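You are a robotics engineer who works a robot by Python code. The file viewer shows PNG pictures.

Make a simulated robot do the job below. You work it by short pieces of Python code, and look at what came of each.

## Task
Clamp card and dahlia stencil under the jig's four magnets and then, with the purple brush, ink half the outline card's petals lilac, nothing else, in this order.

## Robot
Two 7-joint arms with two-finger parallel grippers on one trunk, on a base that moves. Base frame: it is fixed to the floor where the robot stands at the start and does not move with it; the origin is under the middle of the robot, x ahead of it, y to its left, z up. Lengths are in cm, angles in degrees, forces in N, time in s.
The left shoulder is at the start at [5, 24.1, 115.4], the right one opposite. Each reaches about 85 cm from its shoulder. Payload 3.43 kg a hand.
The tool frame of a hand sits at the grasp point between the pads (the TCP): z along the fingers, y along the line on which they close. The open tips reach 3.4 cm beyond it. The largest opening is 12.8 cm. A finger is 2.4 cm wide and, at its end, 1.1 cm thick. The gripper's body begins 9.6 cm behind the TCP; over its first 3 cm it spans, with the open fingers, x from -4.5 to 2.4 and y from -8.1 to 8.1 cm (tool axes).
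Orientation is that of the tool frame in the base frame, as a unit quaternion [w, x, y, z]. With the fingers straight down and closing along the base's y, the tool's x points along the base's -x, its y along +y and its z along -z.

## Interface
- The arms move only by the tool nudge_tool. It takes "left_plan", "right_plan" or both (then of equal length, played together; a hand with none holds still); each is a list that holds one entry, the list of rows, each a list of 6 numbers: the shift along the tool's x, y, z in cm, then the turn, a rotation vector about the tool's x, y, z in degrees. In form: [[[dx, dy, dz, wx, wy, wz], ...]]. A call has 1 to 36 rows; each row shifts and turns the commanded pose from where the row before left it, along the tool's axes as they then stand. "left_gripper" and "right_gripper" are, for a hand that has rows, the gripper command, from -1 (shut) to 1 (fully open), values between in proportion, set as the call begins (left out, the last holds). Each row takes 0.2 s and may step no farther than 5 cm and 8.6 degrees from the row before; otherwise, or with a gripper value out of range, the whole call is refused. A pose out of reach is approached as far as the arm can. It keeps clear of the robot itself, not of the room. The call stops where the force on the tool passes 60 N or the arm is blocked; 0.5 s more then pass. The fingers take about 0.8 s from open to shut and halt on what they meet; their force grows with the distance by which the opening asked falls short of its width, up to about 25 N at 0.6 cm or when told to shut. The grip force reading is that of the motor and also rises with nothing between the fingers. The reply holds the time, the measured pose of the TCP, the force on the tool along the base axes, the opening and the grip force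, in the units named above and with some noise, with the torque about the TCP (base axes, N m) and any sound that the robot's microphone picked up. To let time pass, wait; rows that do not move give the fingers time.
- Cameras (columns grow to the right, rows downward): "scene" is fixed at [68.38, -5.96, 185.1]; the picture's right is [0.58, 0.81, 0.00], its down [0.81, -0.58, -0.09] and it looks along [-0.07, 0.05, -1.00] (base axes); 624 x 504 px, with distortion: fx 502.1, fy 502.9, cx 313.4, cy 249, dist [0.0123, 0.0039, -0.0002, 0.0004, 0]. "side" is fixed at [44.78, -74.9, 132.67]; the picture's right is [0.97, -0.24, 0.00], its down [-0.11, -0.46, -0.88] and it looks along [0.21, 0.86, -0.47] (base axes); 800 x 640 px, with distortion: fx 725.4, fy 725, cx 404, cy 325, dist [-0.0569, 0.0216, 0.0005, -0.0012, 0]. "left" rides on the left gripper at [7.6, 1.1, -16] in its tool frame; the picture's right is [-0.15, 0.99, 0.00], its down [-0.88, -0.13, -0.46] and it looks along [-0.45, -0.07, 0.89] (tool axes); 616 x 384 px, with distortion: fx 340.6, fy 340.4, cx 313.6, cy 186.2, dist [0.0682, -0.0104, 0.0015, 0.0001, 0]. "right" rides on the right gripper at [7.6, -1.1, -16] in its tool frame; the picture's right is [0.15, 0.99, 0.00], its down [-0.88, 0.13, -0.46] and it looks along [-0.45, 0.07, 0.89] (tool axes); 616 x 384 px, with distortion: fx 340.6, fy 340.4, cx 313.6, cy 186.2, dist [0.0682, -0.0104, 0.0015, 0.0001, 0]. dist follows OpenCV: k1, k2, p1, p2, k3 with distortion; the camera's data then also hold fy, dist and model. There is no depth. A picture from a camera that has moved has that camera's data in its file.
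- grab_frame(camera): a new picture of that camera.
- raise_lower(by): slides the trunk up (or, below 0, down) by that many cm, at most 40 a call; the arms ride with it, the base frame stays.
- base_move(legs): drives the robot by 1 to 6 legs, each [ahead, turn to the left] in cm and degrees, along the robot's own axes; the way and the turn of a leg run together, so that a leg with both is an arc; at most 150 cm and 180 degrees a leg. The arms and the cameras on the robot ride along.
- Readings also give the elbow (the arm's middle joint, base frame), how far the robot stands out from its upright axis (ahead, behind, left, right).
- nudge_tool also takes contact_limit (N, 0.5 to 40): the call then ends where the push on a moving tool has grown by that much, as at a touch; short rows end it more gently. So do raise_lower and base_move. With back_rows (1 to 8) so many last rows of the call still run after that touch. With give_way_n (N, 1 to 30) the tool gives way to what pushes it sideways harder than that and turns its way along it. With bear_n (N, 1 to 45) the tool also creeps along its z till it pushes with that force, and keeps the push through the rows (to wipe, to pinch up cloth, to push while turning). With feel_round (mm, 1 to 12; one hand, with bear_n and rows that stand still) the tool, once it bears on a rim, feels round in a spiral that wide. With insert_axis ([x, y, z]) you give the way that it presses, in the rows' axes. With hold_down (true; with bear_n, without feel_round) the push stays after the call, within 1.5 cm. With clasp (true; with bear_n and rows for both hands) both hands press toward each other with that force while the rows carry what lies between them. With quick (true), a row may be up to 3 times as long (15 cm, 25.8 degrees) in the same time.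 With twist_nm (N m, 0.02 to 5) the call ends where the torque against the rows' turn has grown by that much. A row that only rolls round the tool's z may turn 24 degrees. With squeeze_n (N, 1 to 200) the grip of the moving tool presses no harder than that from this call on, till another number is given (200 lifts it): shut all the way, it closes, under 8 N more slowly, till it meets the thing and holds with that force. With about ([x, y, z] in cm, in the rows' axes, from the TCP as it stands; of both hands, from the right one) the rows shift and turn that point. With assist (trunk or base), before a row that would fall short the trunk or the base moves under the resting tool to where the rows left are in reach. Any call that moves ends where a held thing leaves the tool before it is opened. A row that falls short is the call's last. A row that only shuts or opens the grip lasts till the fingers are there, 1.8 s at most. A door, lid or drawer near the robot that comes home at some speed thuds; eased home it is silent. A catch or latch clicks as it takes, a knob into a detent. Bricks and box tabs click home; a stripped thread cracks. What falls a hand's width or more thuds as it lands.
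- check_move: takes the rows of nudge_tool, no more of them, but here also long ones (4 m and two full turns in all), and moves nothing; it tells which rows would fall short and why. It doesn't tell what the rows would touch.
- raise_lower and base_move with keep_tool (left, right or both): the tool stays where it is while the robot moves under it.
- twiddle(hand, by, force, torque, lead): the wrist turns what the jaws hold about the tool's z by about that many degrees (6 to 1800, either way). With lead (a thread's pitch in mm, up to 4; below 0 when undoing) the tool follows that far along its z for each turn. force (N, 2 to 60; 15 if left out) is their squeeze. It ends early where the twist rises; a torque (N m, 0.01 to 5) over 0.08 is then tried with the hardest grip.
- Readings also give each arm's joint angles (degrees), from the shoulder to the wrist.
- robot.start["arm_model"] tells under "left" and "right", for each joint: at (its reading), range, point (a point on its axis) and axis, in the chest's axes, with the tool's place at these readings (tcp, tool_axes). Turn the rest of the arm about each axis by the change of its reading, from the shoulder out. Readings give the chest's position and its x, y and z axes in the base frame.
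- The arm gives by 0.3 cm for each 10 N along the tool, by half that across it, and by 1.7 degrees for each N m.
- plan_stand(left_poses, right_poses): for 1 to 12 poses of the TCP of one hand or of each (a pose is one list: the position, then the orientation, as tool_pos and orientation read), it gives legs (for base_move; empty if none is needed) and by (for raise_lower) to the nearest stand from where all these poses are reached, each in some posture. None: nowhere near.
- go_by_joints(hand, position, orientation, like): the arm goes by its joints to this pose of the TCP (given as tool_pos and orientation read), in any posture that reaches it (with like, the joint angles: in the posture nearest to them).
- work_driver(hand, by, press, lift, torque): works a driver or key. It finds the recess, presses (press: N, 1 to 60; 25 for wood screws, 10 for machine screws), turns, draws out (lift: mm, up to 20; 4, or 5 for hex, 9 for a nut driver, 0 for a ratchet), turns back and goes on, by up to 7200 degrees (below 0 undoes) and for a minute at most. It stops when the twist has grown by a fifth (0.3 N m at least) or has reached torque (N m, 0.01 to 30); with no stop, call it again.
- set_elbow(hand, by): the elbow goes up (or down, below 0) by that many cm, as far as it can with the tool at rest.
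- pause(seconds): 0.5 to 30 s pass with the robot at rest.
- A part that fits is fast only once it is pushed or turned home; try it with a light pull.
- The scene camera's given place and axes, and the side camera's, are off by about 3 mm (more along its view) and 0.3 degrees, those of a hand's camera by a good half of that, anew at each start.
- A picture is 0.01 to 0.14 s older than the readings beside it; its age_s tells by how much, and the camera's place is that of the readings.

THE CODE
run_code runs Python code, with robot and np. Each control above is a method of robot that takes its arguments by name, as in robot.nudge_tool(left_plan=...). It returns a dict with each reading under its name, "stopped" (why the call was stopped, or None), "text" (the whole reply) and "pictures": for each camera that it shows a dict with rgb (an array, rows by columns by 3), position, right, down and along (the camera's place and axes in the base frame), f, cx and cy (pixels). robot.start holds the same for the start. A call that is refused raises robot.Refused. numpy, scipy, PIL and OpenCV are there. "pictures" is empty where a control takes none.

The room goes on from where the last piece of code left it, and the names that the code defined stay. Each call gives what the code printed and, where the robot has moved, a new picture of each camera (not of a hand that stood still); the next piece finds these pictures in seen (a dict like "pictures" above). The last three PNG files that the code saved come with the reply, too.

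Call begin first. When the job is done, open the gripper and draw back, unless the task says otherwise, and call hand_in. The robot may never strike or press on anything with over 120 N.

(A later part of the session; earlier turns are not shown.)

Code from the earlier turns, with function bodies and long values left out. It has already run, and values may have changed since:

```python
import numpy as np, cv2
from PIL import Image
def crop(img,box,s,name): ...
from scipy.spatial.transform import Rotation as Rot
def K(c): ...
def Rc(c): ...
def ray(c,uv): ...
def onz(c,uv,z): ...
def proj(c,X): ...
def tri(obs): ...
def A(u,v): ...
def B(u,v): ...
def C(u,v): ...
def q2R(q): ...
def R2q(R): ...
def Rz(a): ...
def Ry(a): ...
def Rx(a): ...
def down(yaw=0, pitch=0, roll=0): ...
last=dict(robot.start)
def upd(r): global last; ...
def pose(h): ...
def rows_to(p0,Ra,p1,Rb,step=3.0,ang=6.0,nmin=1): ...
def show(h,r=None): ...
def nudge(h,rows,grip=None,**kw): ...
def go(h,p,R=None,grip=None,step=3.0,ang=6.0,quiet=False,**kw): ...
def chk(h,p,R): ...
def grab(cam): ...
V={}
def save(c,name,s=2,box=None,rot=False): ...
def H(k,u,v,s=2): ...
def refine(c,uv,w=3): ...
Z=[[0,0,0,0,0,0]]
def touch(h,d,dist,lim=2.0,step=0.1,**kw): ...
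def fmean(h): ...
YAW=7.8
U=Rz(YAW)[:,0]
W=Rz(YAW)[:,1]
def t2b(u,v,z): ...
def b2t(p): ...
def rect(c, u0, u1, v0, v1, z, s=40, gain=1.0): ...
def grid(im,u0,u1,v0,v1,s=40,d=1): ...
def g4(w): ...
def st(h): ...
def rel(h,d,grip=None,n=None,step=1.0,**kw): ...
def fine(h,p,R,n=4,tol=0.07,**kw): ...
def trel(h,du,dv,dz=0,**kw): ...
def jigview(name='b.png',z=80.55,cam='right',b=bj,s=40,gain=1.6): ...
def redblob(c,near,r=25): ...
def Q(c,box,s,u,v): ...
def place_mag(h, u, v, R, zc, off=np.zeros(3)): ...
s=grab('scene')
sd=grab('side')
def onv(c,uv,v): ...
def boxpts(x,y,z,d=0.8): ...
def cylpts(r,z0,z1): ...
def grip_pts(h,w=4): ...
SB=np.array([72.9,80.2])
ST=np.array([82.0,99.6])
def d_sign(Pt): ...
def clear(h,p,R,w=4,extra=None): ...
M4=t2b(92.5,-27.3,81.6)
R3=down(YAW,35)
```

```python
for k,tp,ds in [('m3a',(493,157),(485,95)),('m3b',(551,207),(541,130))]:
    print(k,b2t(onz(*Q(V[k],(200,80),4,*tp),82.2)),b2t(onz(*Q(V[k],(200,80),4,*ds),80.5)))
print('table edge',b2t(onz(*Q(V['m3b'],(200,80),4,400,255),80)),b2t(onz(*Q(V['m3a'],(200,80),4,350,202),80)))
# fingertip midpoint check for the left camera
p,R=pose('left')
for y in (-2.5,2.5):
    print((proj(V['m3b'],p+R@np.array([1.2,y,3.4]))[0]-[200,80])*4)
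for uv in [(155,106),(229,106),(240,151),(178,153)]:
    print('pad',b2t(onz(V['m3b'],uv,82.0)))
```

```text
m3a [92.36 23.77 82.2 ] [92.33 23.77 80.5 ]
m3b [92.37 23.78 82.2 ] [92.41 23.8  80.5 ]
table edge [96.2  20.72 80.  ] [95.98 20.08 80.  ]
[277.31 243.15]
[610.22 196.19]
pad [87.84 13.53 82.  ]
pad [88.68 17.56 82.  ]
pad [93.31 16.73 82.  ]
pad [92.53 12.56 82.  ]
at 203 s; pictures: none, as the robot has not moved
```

```python
tg=t2b(92.37-1.2,23.78,84.22)
go('left',tg-R3[:,2]*2.5,R3,grip=g4(3.6),step=1.5)
fine('left',tg-R3[:,2]*2.0,R3)
go('left',tg,R3,step=0.4,contact_limit=4); st('left')
V['m3c']=grab('left'); save(V['m3c'],'a.png',5,(250,70,380,190))
r=nudge('left',Z*5,grip=-1,squeeze_n=15); show('left')
r=nudge('left',Z*2); show('left')
pg3,Rg3=pose('left')
trel('left',-0.5,0,3.0,step=0.5)
V['m3d']=grab('left'); save(V['m3d'],'b.png',5,(250,70,380,190))
```

```text
left pos [85.83 35.9  86.1 ] z-axis [0.565, 0.073, -0.822] yaw 7.7 F [-0.2, -0.7, 0.6] w 3.6 gf 0.1 stop None t 203.6
left pos [86.07 35.75 85.89] z-axis [0.566, 0.081, -0.82] yaw 8.2 F [-0.3, 0.0, 0.0] w 3.6 gf 0.0 stop None t 205.9
  table coords [90.13 23.74 85.89]
left pos [87.15 36.02 84.2 ] z-axis [0.566, 0.071, -0.822] yaw 7.4 F [0.3, -0.5, 0.7] w 3.6 gf 0.1 stop None t 207.2
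  table coords [91.23 23.86 84.2 ]
left pos [86.95 36.01 84.17] z-axis [0.566, 0.071, -0.822] yaw 7.4 F [-0.7, 0.7, 0.0] w 1.57 gf 14.8 stop None t 209.4
left pos [86.95 36.   84.17] z-axis [0.566, 0.071, -0.822] yaw 7.4 F [0.1, 0.1, -0.5] w 1.57 gf 15.2 stop None t 209.9
left pos [86.66 35.91 87.25] z-axis [0.565, 0.074, -0.822] yaw 7.7 F [-0.2, 0.1, 0.1] w 1.57 gf 15.2 stop None t 211.6
  table coords [90.73 23.82 87.25]
at 212 s; pictures: scene, left, side, a.png, b.png
```

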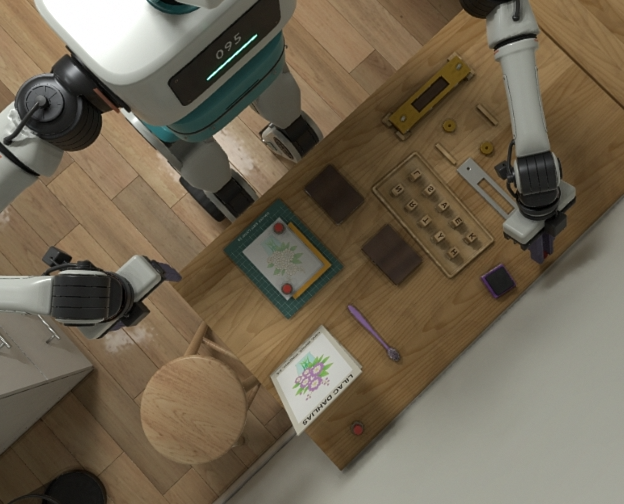

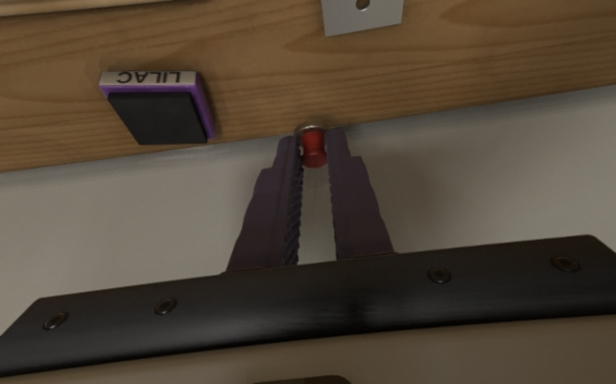

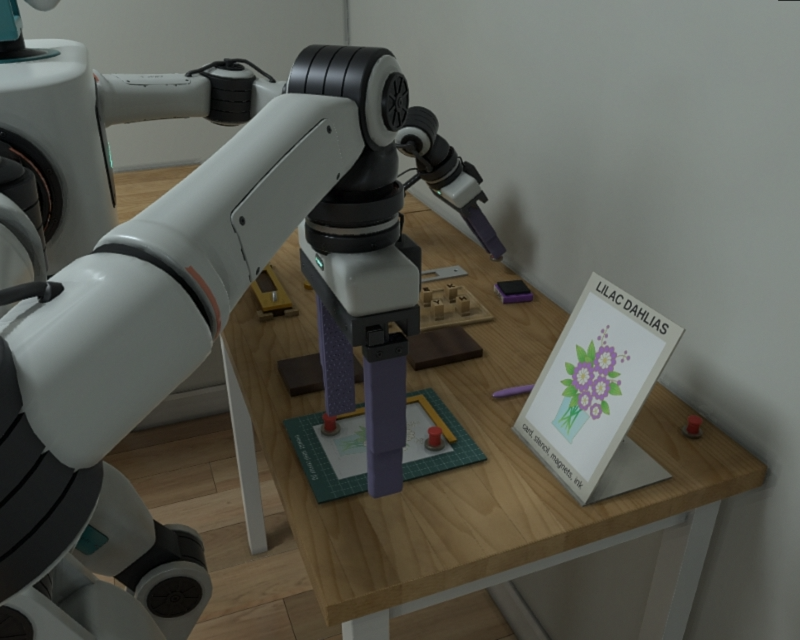

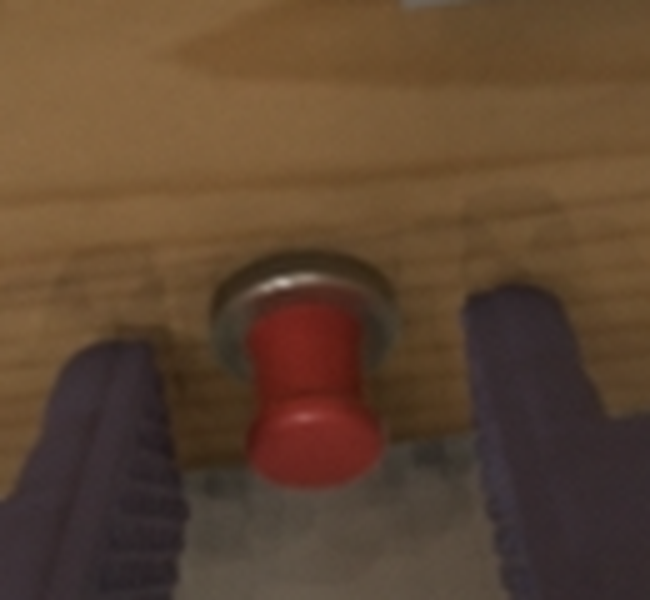

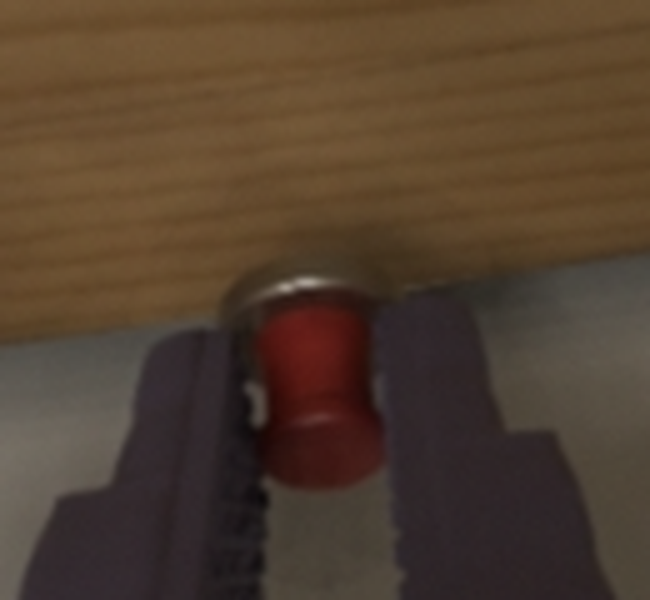

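```python
R3b=down(YAW-25,35)
off3=-Rz(YAW-25)[:,0]*1.34
go('left',t2b(80,18,92),down(YAW-10,35),step=2.5)
print(chk('left',t2b(62.25,-11.0,88.5)+off3,R3b))
go('left',t2b(62.25,-11.0,89)+off3,R3b,step=2.5)
print(last['left_elbow'],last['left_joint angles'])
V['m3e']=jigview('a.png',80.6,cam='left',b=(49,66,-21.5,-7.5),s=50)
```

```text
left pos [76.86 28.76 92.02] z-axis [0.577, -0.017, -0.816] yaw -2.1 F [0.1, 0.9, 0.1] w 1.57 gf 14.6 stop None t 213.3
every row is in reach
left pos [61.67 -2.24 89.03] z-axis [0.545, -0.175, -0.82] yaw -17.4 F [-0.2, 0.4, -0.4] w 1.57 gf 14.9 stop None t 216.6
[50.33, 31.59, 112.46] [85.8, 4.0, -98.9, 107.4, -131.7, 77.2, -94.8]
at 217 s; pictures: scene, left, side, a.png
```

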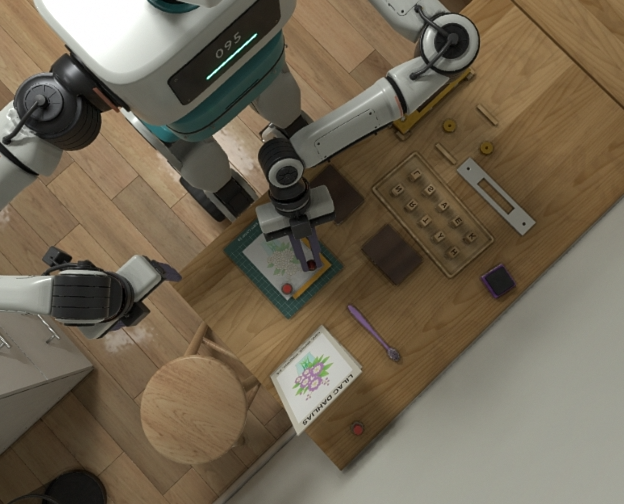

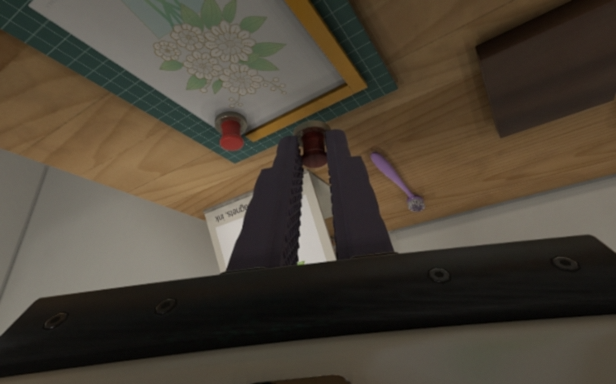

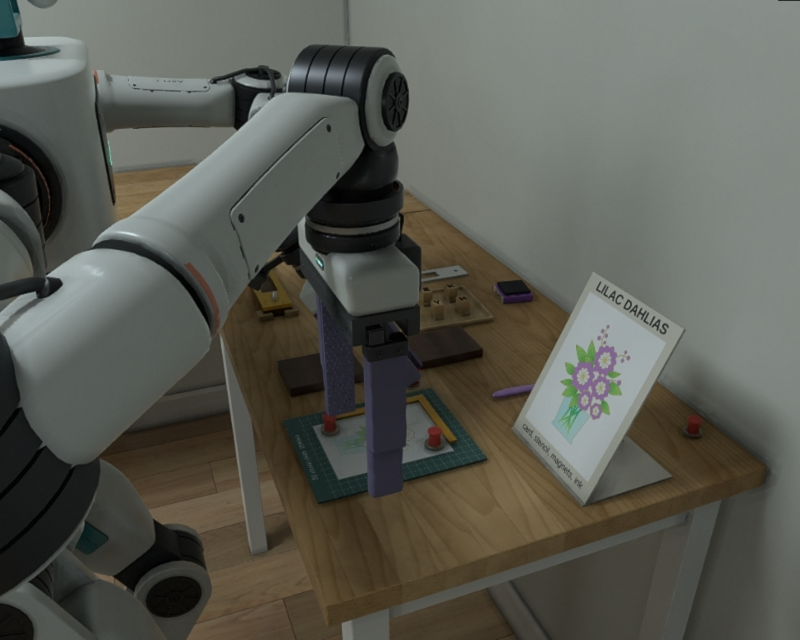

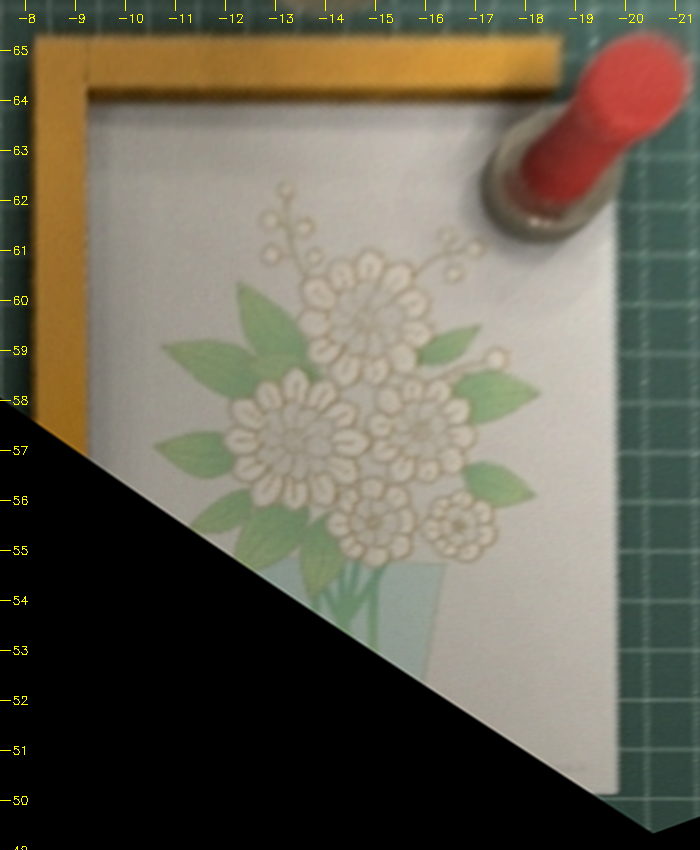

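```python
place_mag('left',62.25,-10.95,R3b,pg3[2]+0.65,off3)
V['m3f']=grab('left'); save(V['m3f'],'a.png',4,(200,40,440,220))
```

```text
left pos [61.83 -2.   87.39] z-axis [0.545, -0.171, -0.821] yaw -17.5 F [0.4, 0.2, -0.5] w 1.57 gf 15.5 stop None t 217.2
left pos [61.9  -1.92 85.8 ] z-axis [0.547, -0.168, -0.82] yaw -17.3 F [0.1, -0.1, 0.2] w 1.57 gf 14.6 stop None t 220.2
  table coords [ 61.07 -10.3   85.8 ]
left pos [61.96 -1.94 84.75] z-axis [0.545, -0.171, -0.821] yaw -17.5 F [0.6, 0.3, -0.8] w 1.57 gf 14.7 stop stopped in row 11 (left hand): the force on the tool changed by as much as was asked; the commanded pose now lies on the row's line, as far along as the tool got t 223.0
  table coords [ 61.12 -10.33  84.75]
stopped in row 11 (left hand): the force on the tool changed by as much as was asked; the commanded pose now lies on the row's line, as far along as the tool got []
mean F [ 0.1 -0.5  0. ]
at 224 s; pictures: scene, left, side, a.png
```

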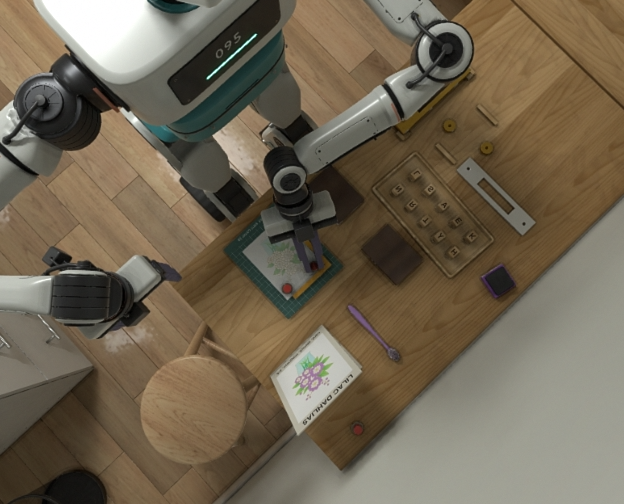

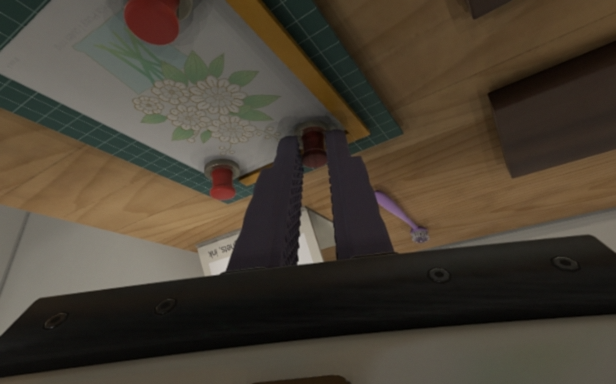

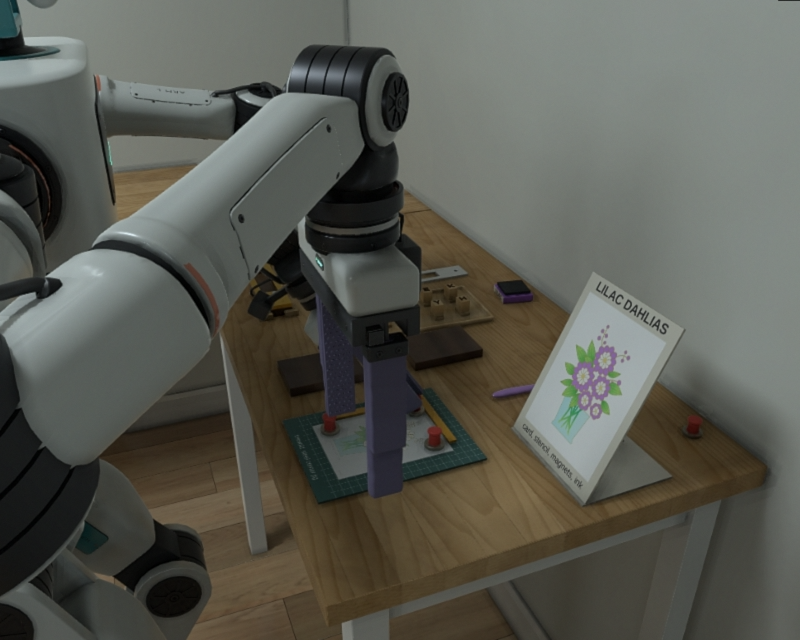

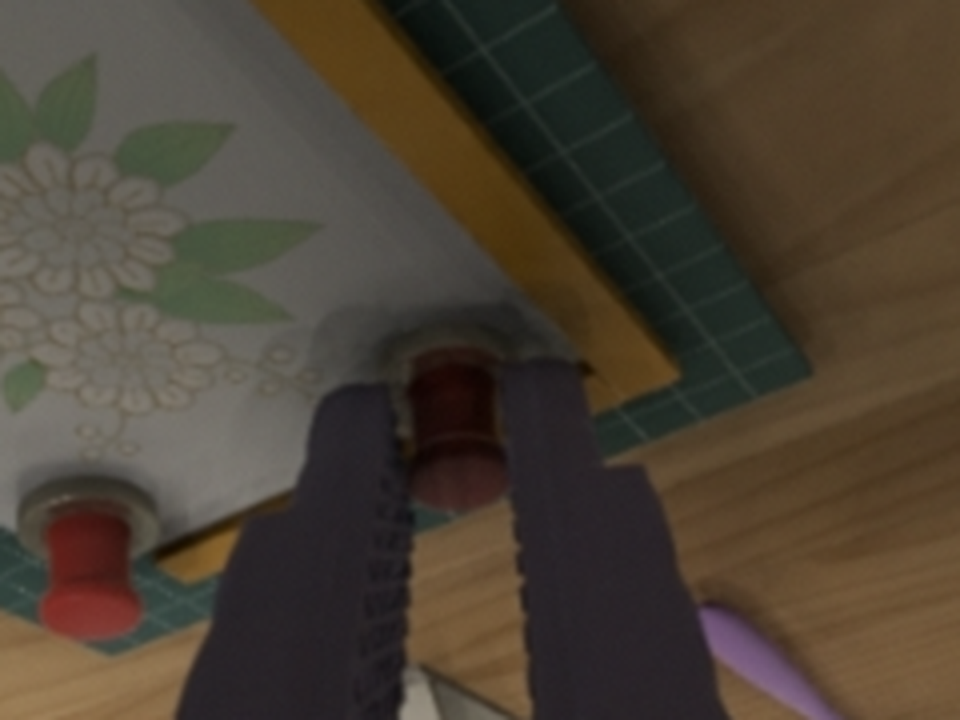

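```python
r=nudge('left',Z*4,grip=g4(3.2)); show('left')
rel('left',[0,0,4.0],step=0.6)
c=jigview('a.png',80.6,cam='left',b=(49,66,-21.5,-7.5),s=50)
Rl=down(YAW-55,40)
go('left',t2b(70,0,93),down(YAW-35,38),grip=1)
print(chk('left',t2b(84,-5,90),Rl),clear('left',t2b(84,-5,90),Rl,12.8))
```

```text
left pos [61.97 -1.93 84.75] z-axis [0.546, -0.17, -0.821] yaw -17.4 F [-0.2, -0.3, -0.9] w 3.16 gf 0.1 stop None t 224.9
left pos [62.06 -1.91 88.97] z-axis [0.547, -0.168, -0.82] yaw -17.3 F [-0.1, 0.9, 0.3] w 3.16 gf 0.1 stop None t 226.6
left pos [69.09  9.56 92.97] z-axis [0.549, -0.286, -0.785] yaw -27.3 F [0.4, -0.4, -0.3] w 12.83 gf 0.1 stop None t 228.1
left hand would fall short: row 4 (row 4: joint 7 at its end (1 is at the shoulder); short by 3.2 cm and 4.0 degrees; another posture of the arm reaches the last pose; with assist the robot looks for a place from which the rows are in reach) (5.3, 6.9, 9.0)
at 228 s; pictures: scene, left, side, a.png
```

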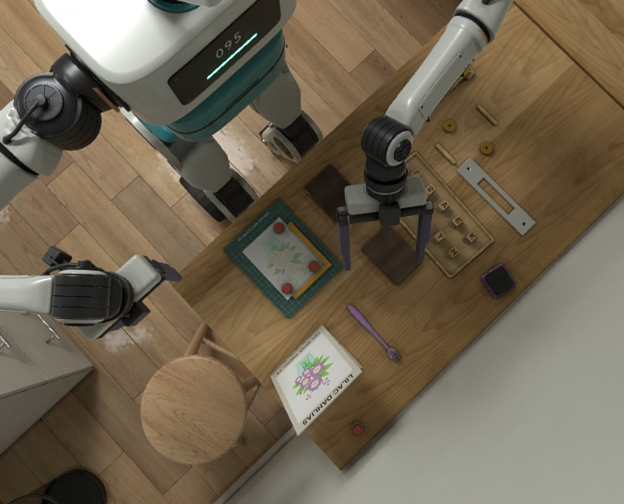

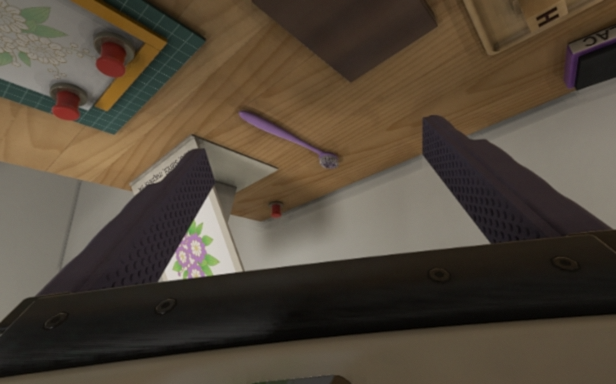

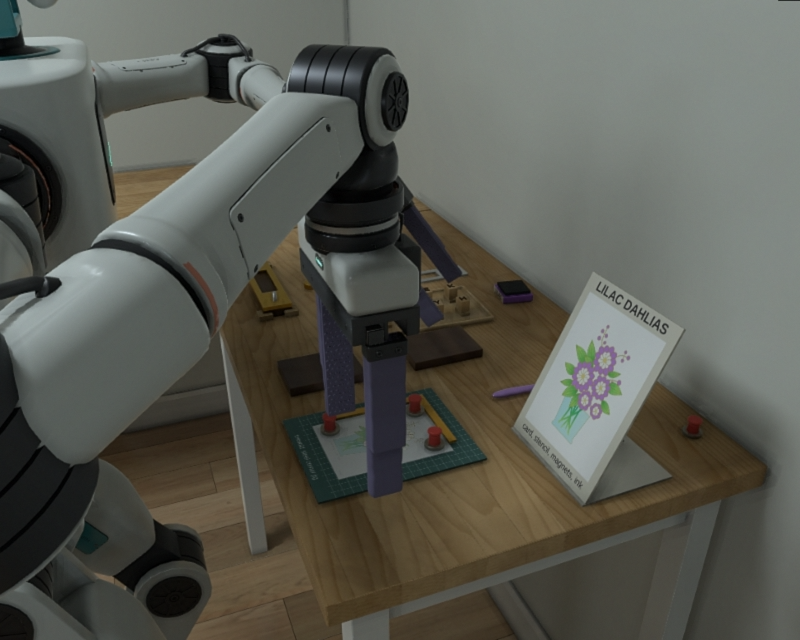

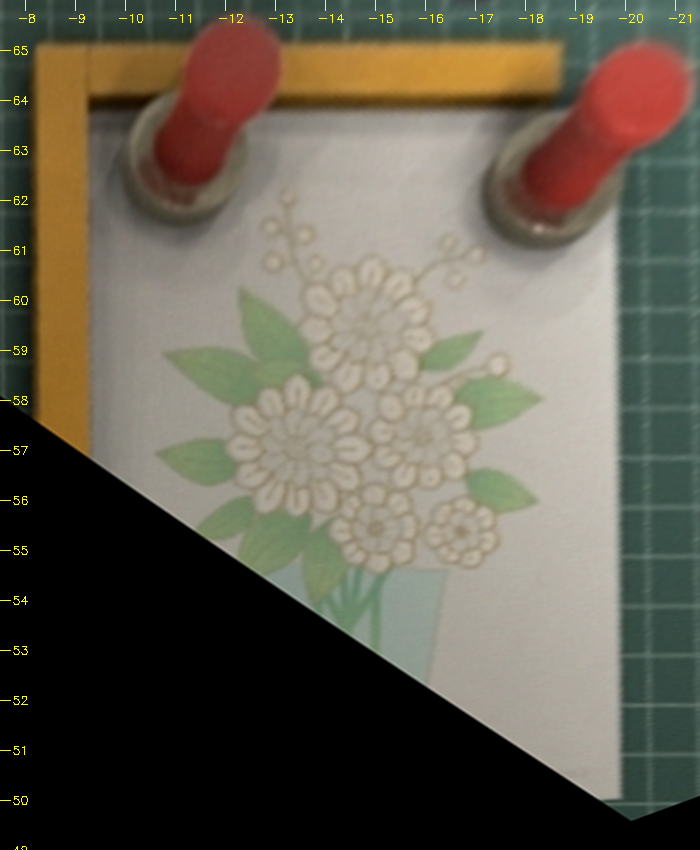

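```python
cl=grab('left'); save(cl,'c.png',5,(150,120,350,280)); V['sg1']=cl
def drawbox(im,c,p,R,x,y,z,s,box,col=(255,255,0)):
    cs=np.array([[a,b,d] for a in x for b in y for d in z]); q=(proj(c,p+cs@R.T)+.5-np.array(box[:2]))*s
    for i in range(8):
        for j in range(i):
            if bin(i^j).count('1')==1: cv2.line(im,tuple(map(int,q[i])),tuple(map(int,q[j])),col,1)
def overlay(c,h,box,s,name):
    im=np.array(Image.fromarray(c['rgb'][box[1]:box[3],box[0]:box[2]]).resize(((box[2]-box[0])*s,(box[3]-box[1])*s),Image.LANCZOS))
    im=np.clip(im*1.4,0,255).astype(np.uint8)
    p,R=pose(h); k=1.1 if h=='left' else -1.1
    drawbox(im,c,p,R,(-2.5,2.5),(-6.5,6.5),(-15.6,-9.6),s,box)
    drawbox(im,c,p,R,(-4.6,-2.4),(-2.3,2.3),(-15.5,-10.5),s,box,(0,255,0))
    drawbox(im,c,p,R,(5.5,10.2),(k-2.2,k+2.2),(-20.5,-15.5),s,box,(255,0,0))
    drawbox(im,c,p,R,(-4,4),(-4,4),(-28.5,-19.5),s,box,(0,255,255))
    Image.fromarray(im).save(name)
overlay(grab('side'),'right',(200,20,480,520),2,'a.png')
overlay(grab('scene'),'left',(320,90,460,290),5,'b.png')
```

```text
at 228 s; pictures: c.png, a.png, b.png
```

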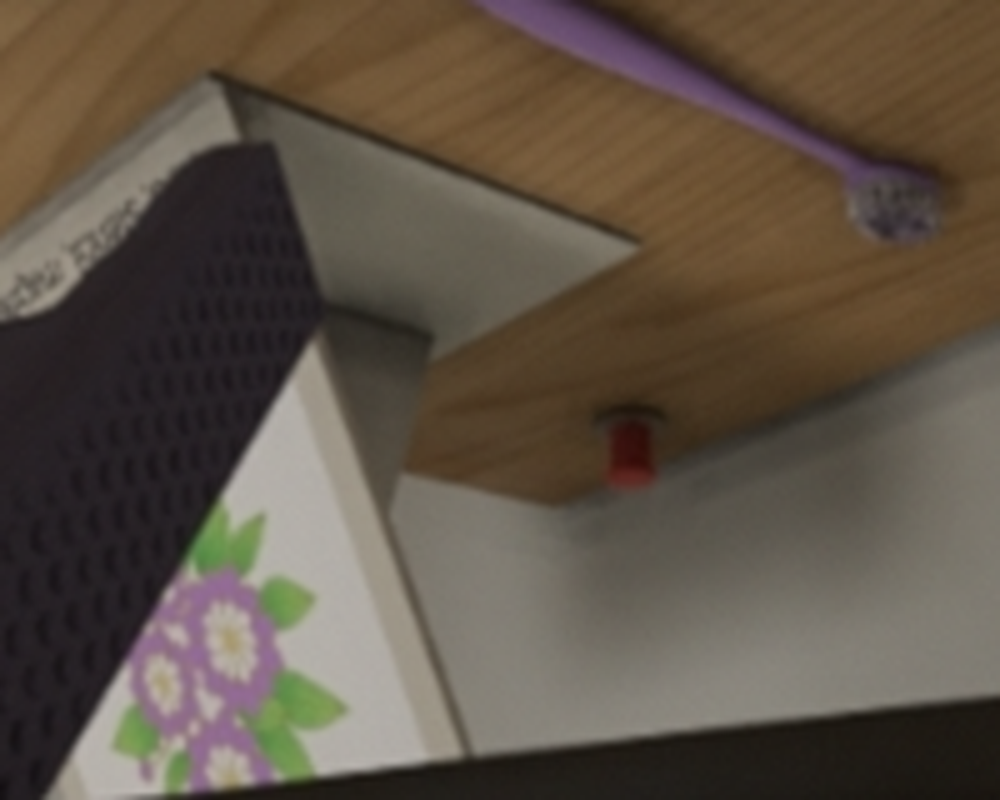

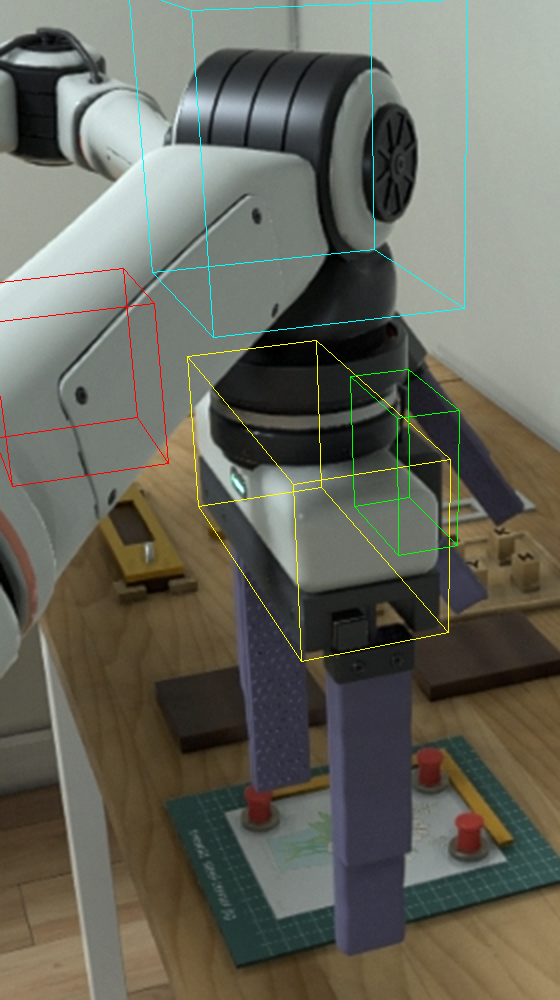

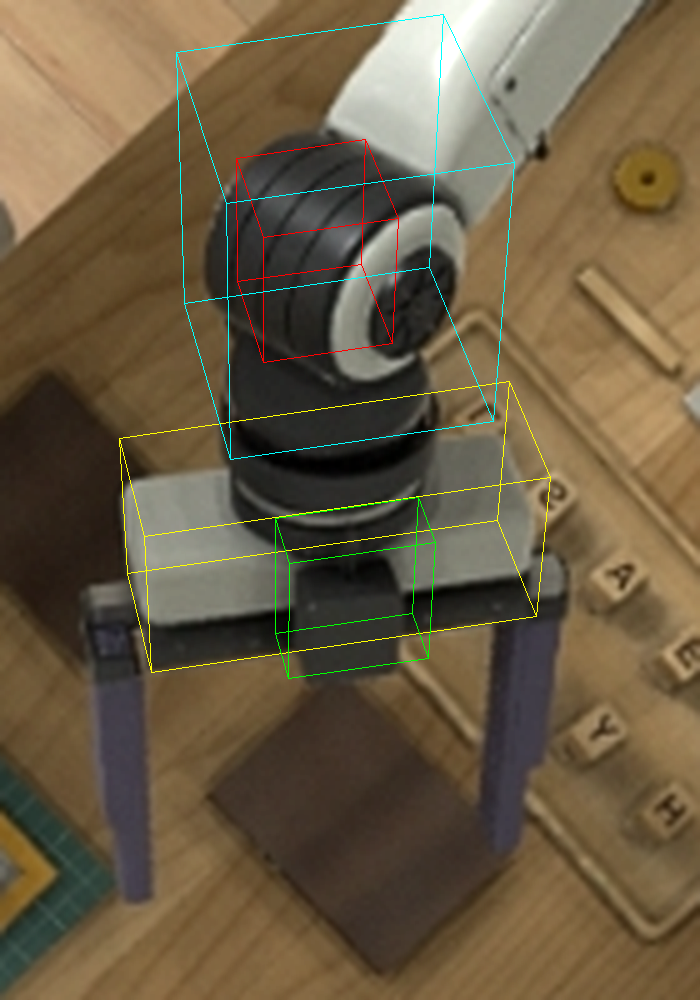

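```python
cl=V['sg1']
print('fin base',b2t(onz(*Q(cl,(150,120),5,432,340),80.3)),b2t(onz(*Q(cl,(150,120),5,327,303),80.3)),'plate corner',b2t(onz(*Q(cl,(150,120),5,640,242),80.2)),'front corner',b2t(onz(*Q(cl,(150,120),5,213,73),80.2)))
print('fin upper',onv(*Q(cl,(150,120),5,390,510),-25.3))
print('mag4',b2t(onz(*Q(cl,(150,120),5,632,420),80.5)),b2t(onz(*Q(cl,(150,120),5,632,478),82.2)))
print(b2t(tri([Q(cl,(150,120),5,632,478),A(474,929),B(1137,447),H('br2',438,488)])[0]))
AM=robot.start['arm_model']
def fk(h,q,chest=None,axes=None):
    m=AM[h]; R=np.eye(3); t=np.zeros(3); pts=[]
    for i in range(7):
        pt=np.array(m['point'][i]); pts.append(R@pt+t)
        Ri=Rot.from_rotvec(np.array(m['axis'][i])/np.linalg.norm(m['axis'][i])*np.radians(q[i]-m['at'][i])).as_matrix()
        t=t+R@(pt-Ri@pt); R=R@Ri
    p=R@np.array(m['tcp'])+t; Rt=R@np.array(m['tool_axes']).T
    c=np.array(last['chest position'] if chest is None else chest); Ax=np.array(last['chest axes']).T if axes is None else axes
    return c+Ax@p,Ax@Rt,[c+Ax@x for x in pts]
for h in ('left','right'):
    p,R,pts=fk(h,last[h+'_joint angles']); print(h,p-pose(h)[0],np.abs(R-pose(h)[1]).max(),pts[3],last[h+'_elbow'])
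def grip_pts(h,w=4):
    s=1.1 if h=='left' else -1.1
    return np.vstack([boxpts((-2.4,2.4),(-6.5,6.5),(-14.0,-9.6)),boxpts((-4.5,-2.4),(-2,2),(-15.5,-9.6)),
      boxpts((-1.4,1.4),(-w/2-1.7,w/2+1.7),(-9.6,0)),boxpts((-1.2,1.2),(-w/2-1.1,w/2+1.1),(0,3.4)),cylpts(3.5,-21,-14),cylpts(4.8,-27.5,-20),
      boxpts((5.8,10.2),(s-2.2,s+2.2),(-20,-15.0)),boxpts((3,7),(s-1,s+1),(-21,-16))])
def d_sign(Pt):
    a=Pt[:,[0,2]]-SB; e=ST-SB; t=np.clip(a@e/(e@e),0,1); d=np.linalg.norm(a-t[:,None]*e,axis=1)
    dv=np.maximum(0,np.maximum(Pt[:,1]+17.8,-33.3-Pt[:,1]))
    d1=np.hypot(d,dv)-0.3
    lo=np.array([76,-26.2,80]);hi=np.array([83.6,-24.8,92]); d2=np.linalg.norm(np.maximum(0,np.maximum(lo-Pt,Pt-hi)),axis=1)
    return np.minimum(d1,d2)
FL=np.diag([-1.,-1,1])
for flip in (0,1):
  for yaw in (-75,-70,-65,-60,-55,55,60,65,70):
    out=[]
    for pit in (40,50,60,70):
        R=down(YAW+yaw,pit)@(FL if flip else np.eye(3)); p=M4+[0,0,0.4]-R[:,2]*2.5
        out.append((pit,clear('right',p,R,3.2)))
    print(flip,yaw,out)
```

```text
fin base [ 83.51 -25.27  80.3 ] [ 80.04 -25.06  80.3 ] plate corner [ 84.18 -17.55  80.2 ] front corner [ 72.45 -17.7   80.2 ]
fin upper [ 82.3  -25.3   85.51]
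mag4 [ 91.6  -25.94  80.5 ] [ 91.97 -26.43  82.2 ]
[ 92.69 -27.16  81.93]
left [ 0.06 -0.05  0.04] 0.0021944785329461314 [ 45.45  44.05 115.63] [45.47, 44.34, 115.49]
right [-0.05 -0.02 -0.02] 0.002270820975015186 [ 33.38 -50.93 115.68] [33.53, -50.97, 115.59]
0 -75 [(40, (-0.5, 2.1, 0.5)), (50, (-0.1, 3.1, 0.5)), (60, (0.3, 3.8, 0.5)), (70, (0.7, 4.7, -1.6))]
0 -70 [(40, (0.1, 1.4, 0.5)), (50, (0.7, 2.4, 0.5)), (60, (1.2, 2.8, 0.5)), (70, (1.2, 3.8, -1.6))]
0 -65 [(40, (0.8, 0.8, 0.5)), (50, (1.1, 1.8, 0.5)), (60, (1.2, 2.0, 0.5)), (70, (1.2, 2.6, -1.6))]
0 -60 [(40, (1.1, 0.3, 0.5)), (50, (1.1, 0.9, 0.5)), (60, (1.2, 1.3, 0.5)), (70, (1.2, 1.6, -1.6))]
0 -55 [(40, (1.1, -0.2, 0.5)), (50, (1.2, 0.1, 0.5)), (60, (1.2, 0.7, 0.5)), (70, (1.3, 0.9, -1.6))]
0 55 [(40, (1.1, 0.8, 0.5)), (50, (1.2, 0.8, 0.5)), (60, (1.2, 1.1, 0.5)), (70, (1.3, 2.1, -1.6))]
0 60 [(40, (1.1, 1.4, 0.5)), (50, (1.1, 1.3, 0.5)), (60, (1.2, 2.2, 0.5)), (70, (1.2, 3.2, -1.6))]
0 65 [(40, (0.8, 2.0, 0.5)), (50, (1.1, 2.2, 0.5)), (60, (1.2, 3.3, 0.5)), (70, (1.2, 4.3, -1.6))]
0 70 [(40, (0.1, 2.4, 0.5)), (50, (0.7, 3.2, 0.5)), (60, (1.2, 4.4, 0.5)), (70, (1.2, 5.4, -1.6))]
1 -75 [(40, (-0.5, 2.1, 0.5)), (50, (-0.1, 3.1, 0.5)), (60, (0.3, 3.8, 0.5)), (70, (0.7, 4.7, 0.6))]
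1 -70 [(40, (0.1, 1.4, 0.5)), (50, (0.7, 2.4, 0.5)), (60, (1.2, 2.8, 0.5)), (70, (1.2, 3.8, 0.6))]
1 -65 [(40, (0.8, 0.8, 0.5)), (50, (1.1, 1.8, 0.5)), (60, (1.2, 2.0, 0.5)), (70, (1.2, 2.6, 0.6))]
1 -60 [(40, (1.1, 0.3, 0.5)), (50, (1.1, 0.9, 0.5)), (60, (1.2, 1.3, 0.5)), (70, (1.2, 1.6, 0.6))]
1 -55 [(40, (1.1, -0.2, 0.5)), (50, (1.2, 0.1, 0.5)), (60, (1.2, 0.7, 0.5)), (70, (1.3, 0.9, 0.6))]
1 55 [(40, (1.1, 0.8, 0.5)), (50, (1.2, 0.8, 0.5)), (60, (1.2, 1.1, 0.5)), (70, (1.3, 2.1, 0.6))]
1 60 [(40, (1.1, 1.4, 0.5)), (50, (1.1, 1.3, 0.5)), (60, (1.2, 2.2, 0.5)), (70, (1.2, 3.2, 0.6))]
1 65 [(40, (0.8, 2.0, 0.5)), (50, (1.1, 2.2, 0.5)), (60, (1.2, 3.3, 0.5)), (70, (1.2, 4.3, 0.6))]
1 70 [(40, (0.1, 2.4, 0.5)), (50, (0.7, 3.2, 0.5)), (60, (1.2, 4.3, 0.5)), (70, (1.2, 5.4, 0.6))]
at 228 s; pictures: none, as the robot has not moved
```

```python
go('left',t2b(62,20,100),down(YAW-10,20))
go('left',t2b(55,36,102),down(YAW,10))
r=upd(robot.base_move(legs=[[8,0]]));print(r['stopped'],r['robot x, y, heading'],b2t(np.array(r['chest position'])))
show('left');show('right')
R4=down(YAW-67,52)
def chkpath(h,wps):
    p0,Ra=pose(h); rows=[]
    for p,R in wps:
        rows+=rows_to(p0,Ra,np.array(p,float),R,10,20); p0,Ra=np.array(p,float),R
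    return robot.check_move(**{h+'_plan':[rows]})['text'],len(rows)
g4p=t2b(92.2,-26.7,82.0)-R4[:,2]*2.5
wps=[(t2b(62,-10,100),down(YAW-20,20)),(t2b(78,-2,95),down(YAW-55,45)),(t2b(88,-10,89),R4),(t2b(90,-20,86),R4),(g4p,R4)]
print(chkpath('right',wps))
for p,R in wps: print(b2t(p),clear('right',p,R,3.2))
```

```text
left pos [ 58.62  28.15 100.22] z-axis [0.339, -0.012, -0.941] yaw -2.2 F [-0.3, 0.8, 0.4] w 12.83 gf 0.0 stop None t 230.1
left pos [ 49.74  43.22 102.08] z-axis [0.178, 0.018, -0.984] yaw 7.8 F [0.2, -0.3, -0.7] w 12.83 gf 0.1 stop None t 231.7
None [25.51, 3.11, 8.1] [ 25.88   0.18 114.82]
left pos [ 57.52  44.37 101.98] z-axis [0.174, 0.028, -0.984] yaw 7.7 F [0.1, -0.1, -0.6] w 12.83 gf 0.0 stop None t 233.0
right pos [ 60.32 -27.94 100.36] z-axis [0.004, -0.004, -1.0] yaw 7.8 F [0.8, -0.2, -0.2] w 9.96 gf 0.2 stop None t 233.0
('every row is in reach', 11)
[ 62. -10. 100.] (31.6, 16.3, 16.4)
[78. -2. 95.] (14.6, 11.4, 11.7)
[ 88. -10.  89.] (4.9, 8.8, 6.0)
[ 90. -20.  86.] (2.9, 1.9, 3.0)
[ 91.43 -24.89  83.54] (1.4, 1.8, 0.5)
at 233 s; pictures: scene, right, left, side
```

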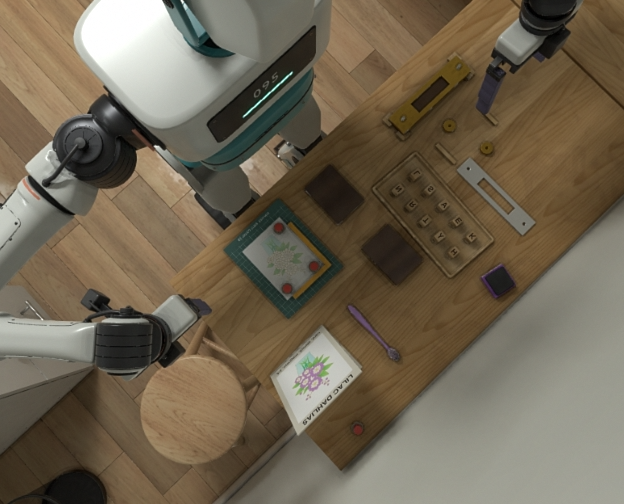

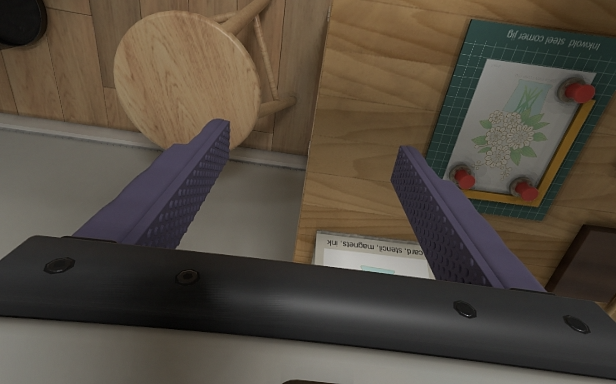

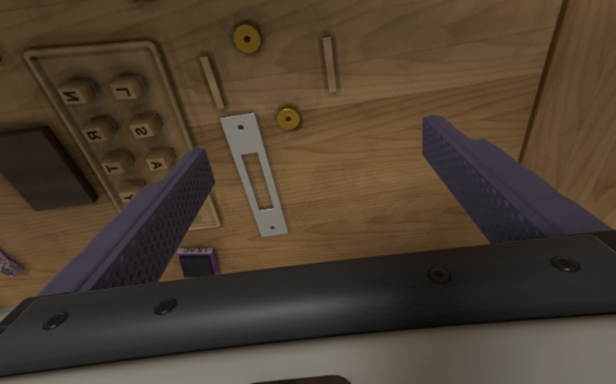

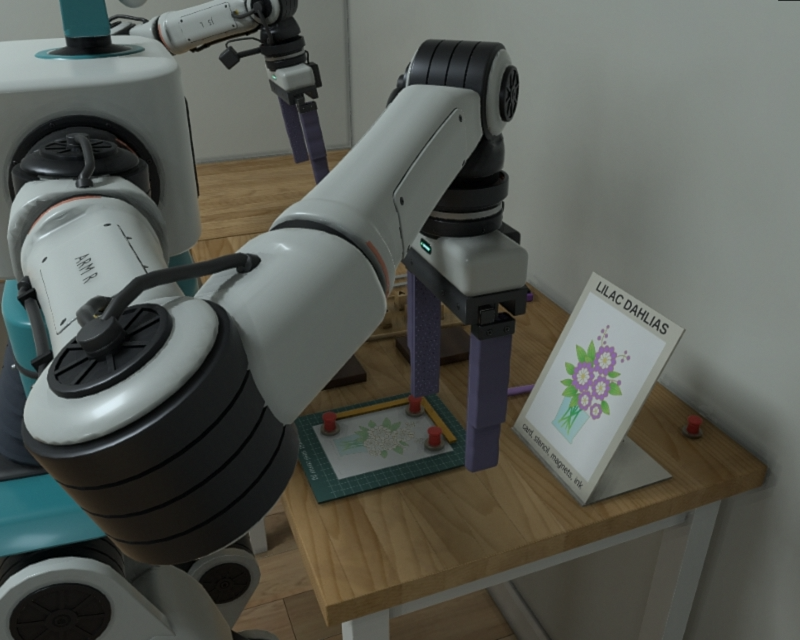

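```python
def armclear(h):
    p,R=pose(h); e=np.array(last[h+'_elbow']); w=p-23.6*R[:,2]
    Pb=np.array([e+(w-e)*t for t in np.linspace(0,1,15)]); Pt=np.stack([Pb@U,Pb@W,Pb[:,2]],1)
    rad=np.linspace(6.5,4.5,15)
    print('  elbow',b2t(e),'wrist',b2t(w),'forearm-sign %.1f'%(d_sign(Pt)-rad).min(),'joints',last[h+'_joint angles'],'hand',clear(h,p,R,last[h+'_gripper_width']))
go('right',*wps[0],grip=g4(3.2)); armclear('right')
go('right',*wps[1]); armclear('right')
V['br3']=grab('right'); save(V['br3'],'a.png',2,(0,0,616,290))
```

```text
right pos [62.63 -1.5  99.96] z-axis [0.337, -0.075, -0.939] yaw -12.0 F [-0.3, -0.6, 0.5] w 3.95 gf 0.0 stop None t 235.4
  elbow [ 57.76 -36.94 122.52] wrist [ 54.22  -7.15 122.11] forearm-sign 26.8 joints [106.5, 28.5, -88.3, 129.4, -90.1, 98.7, -60.0] hand (31.6, 16.4, 16.3)
right pos [77.56  8.25 94.77] z-axis [0.475, -0.52, -0.71] yaw -47.3 F [-0.6, 0.0, -0.5] w 3.18 gf 0.0 stop None t 237.6
  elbow [ 60.46 -15.83 121.32] wrist [ 68.52  11.34 111.52] forearm-sign 22.5 joints [102.4, -11.3, -113.4, 72.0, -101.3, 102.0, -45.3] hand (14.7, 11.0, 11.5)
at 238 s; pictures: scene, right, side, a.png
```

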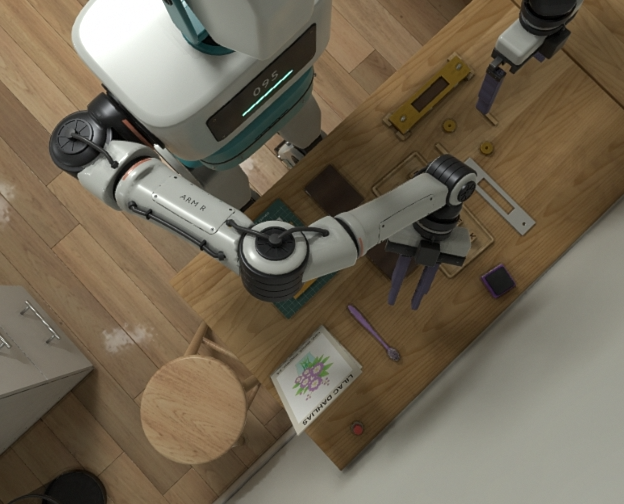

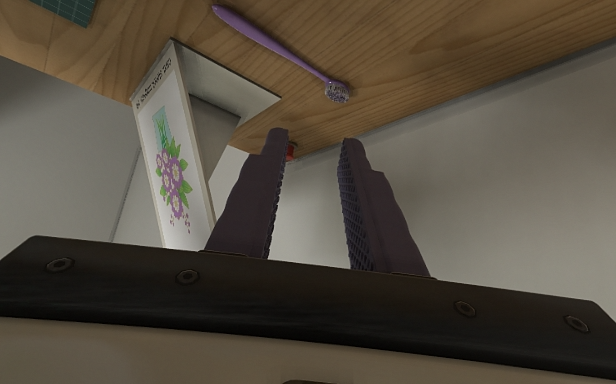

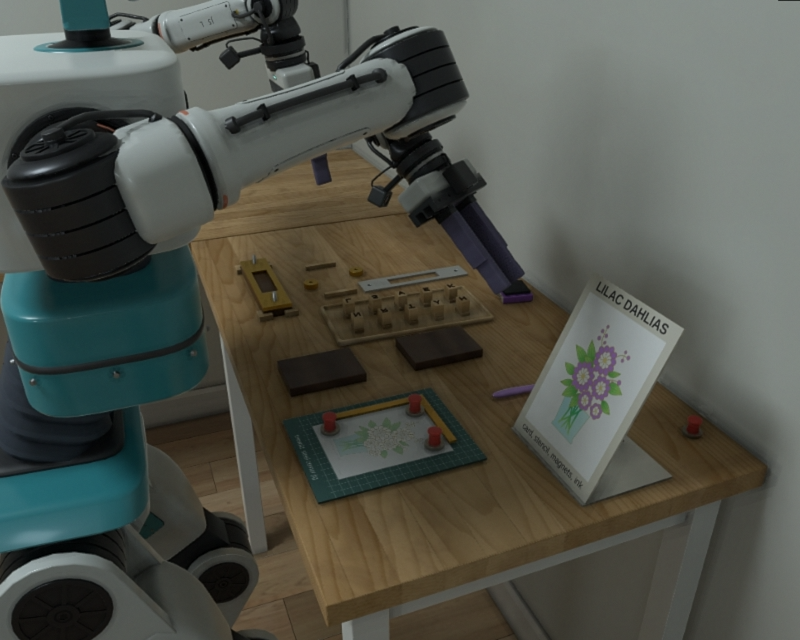

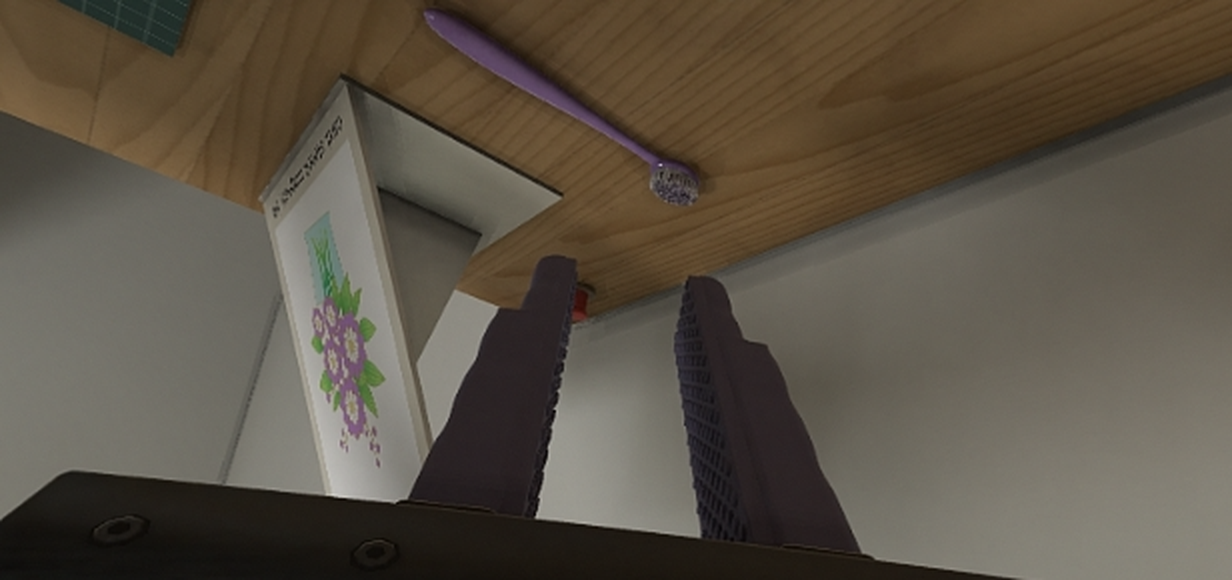

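```python
go('right',t2b(84,-6,87.5),R4,step=2,contact_limit=5); armclear('right')
V['br4']=grab('right'); save(V['br4'],'a.png',3,(100,0,500,220))
go('right',t2b(89,-12,88),R4,step=2,contact_limit=5); armclear('right')
V['m4a']=grab('right'); save(V['m4a'],'b.png',3,(100,0,500,220))
```

```text
right pos [82.35  6.41 89.49] z-axis [0.428, -0.637, -0.641] yaw -56.1 F [-0.2, -1.3, 0.4] w 3.18 gf 0.1 stop None t 240.9
  elbow [ 59.83 -12.83 115.35] wrist [ 74.48  11.44 104.61] forearm-sign 18.7 joints [91.9, -18.3, -121.6, 49.1, -105.2, 100.0, -49.1] hand (10.3, 9.5, 6.4)
right pos [89.93  0.16 87.99] z-axis [0.403, -0.677, -0.615] yaw -59.0 F [0.1, -0.3, 0.6] w 3.18 gf 0.1 stop None t 245.3
  elbow [ 59.74 -13.6  111.78] wrist [ 81.86   5.09 102.51] forearm-sign 13.3 joints [84.2, -16.2, -120.8, 30.3, -114.4, 94.0, -62.2] hand (3.8, 8.5, 4.9)
at 245 s; pictures: scene, right, side, a.png, b.png
```

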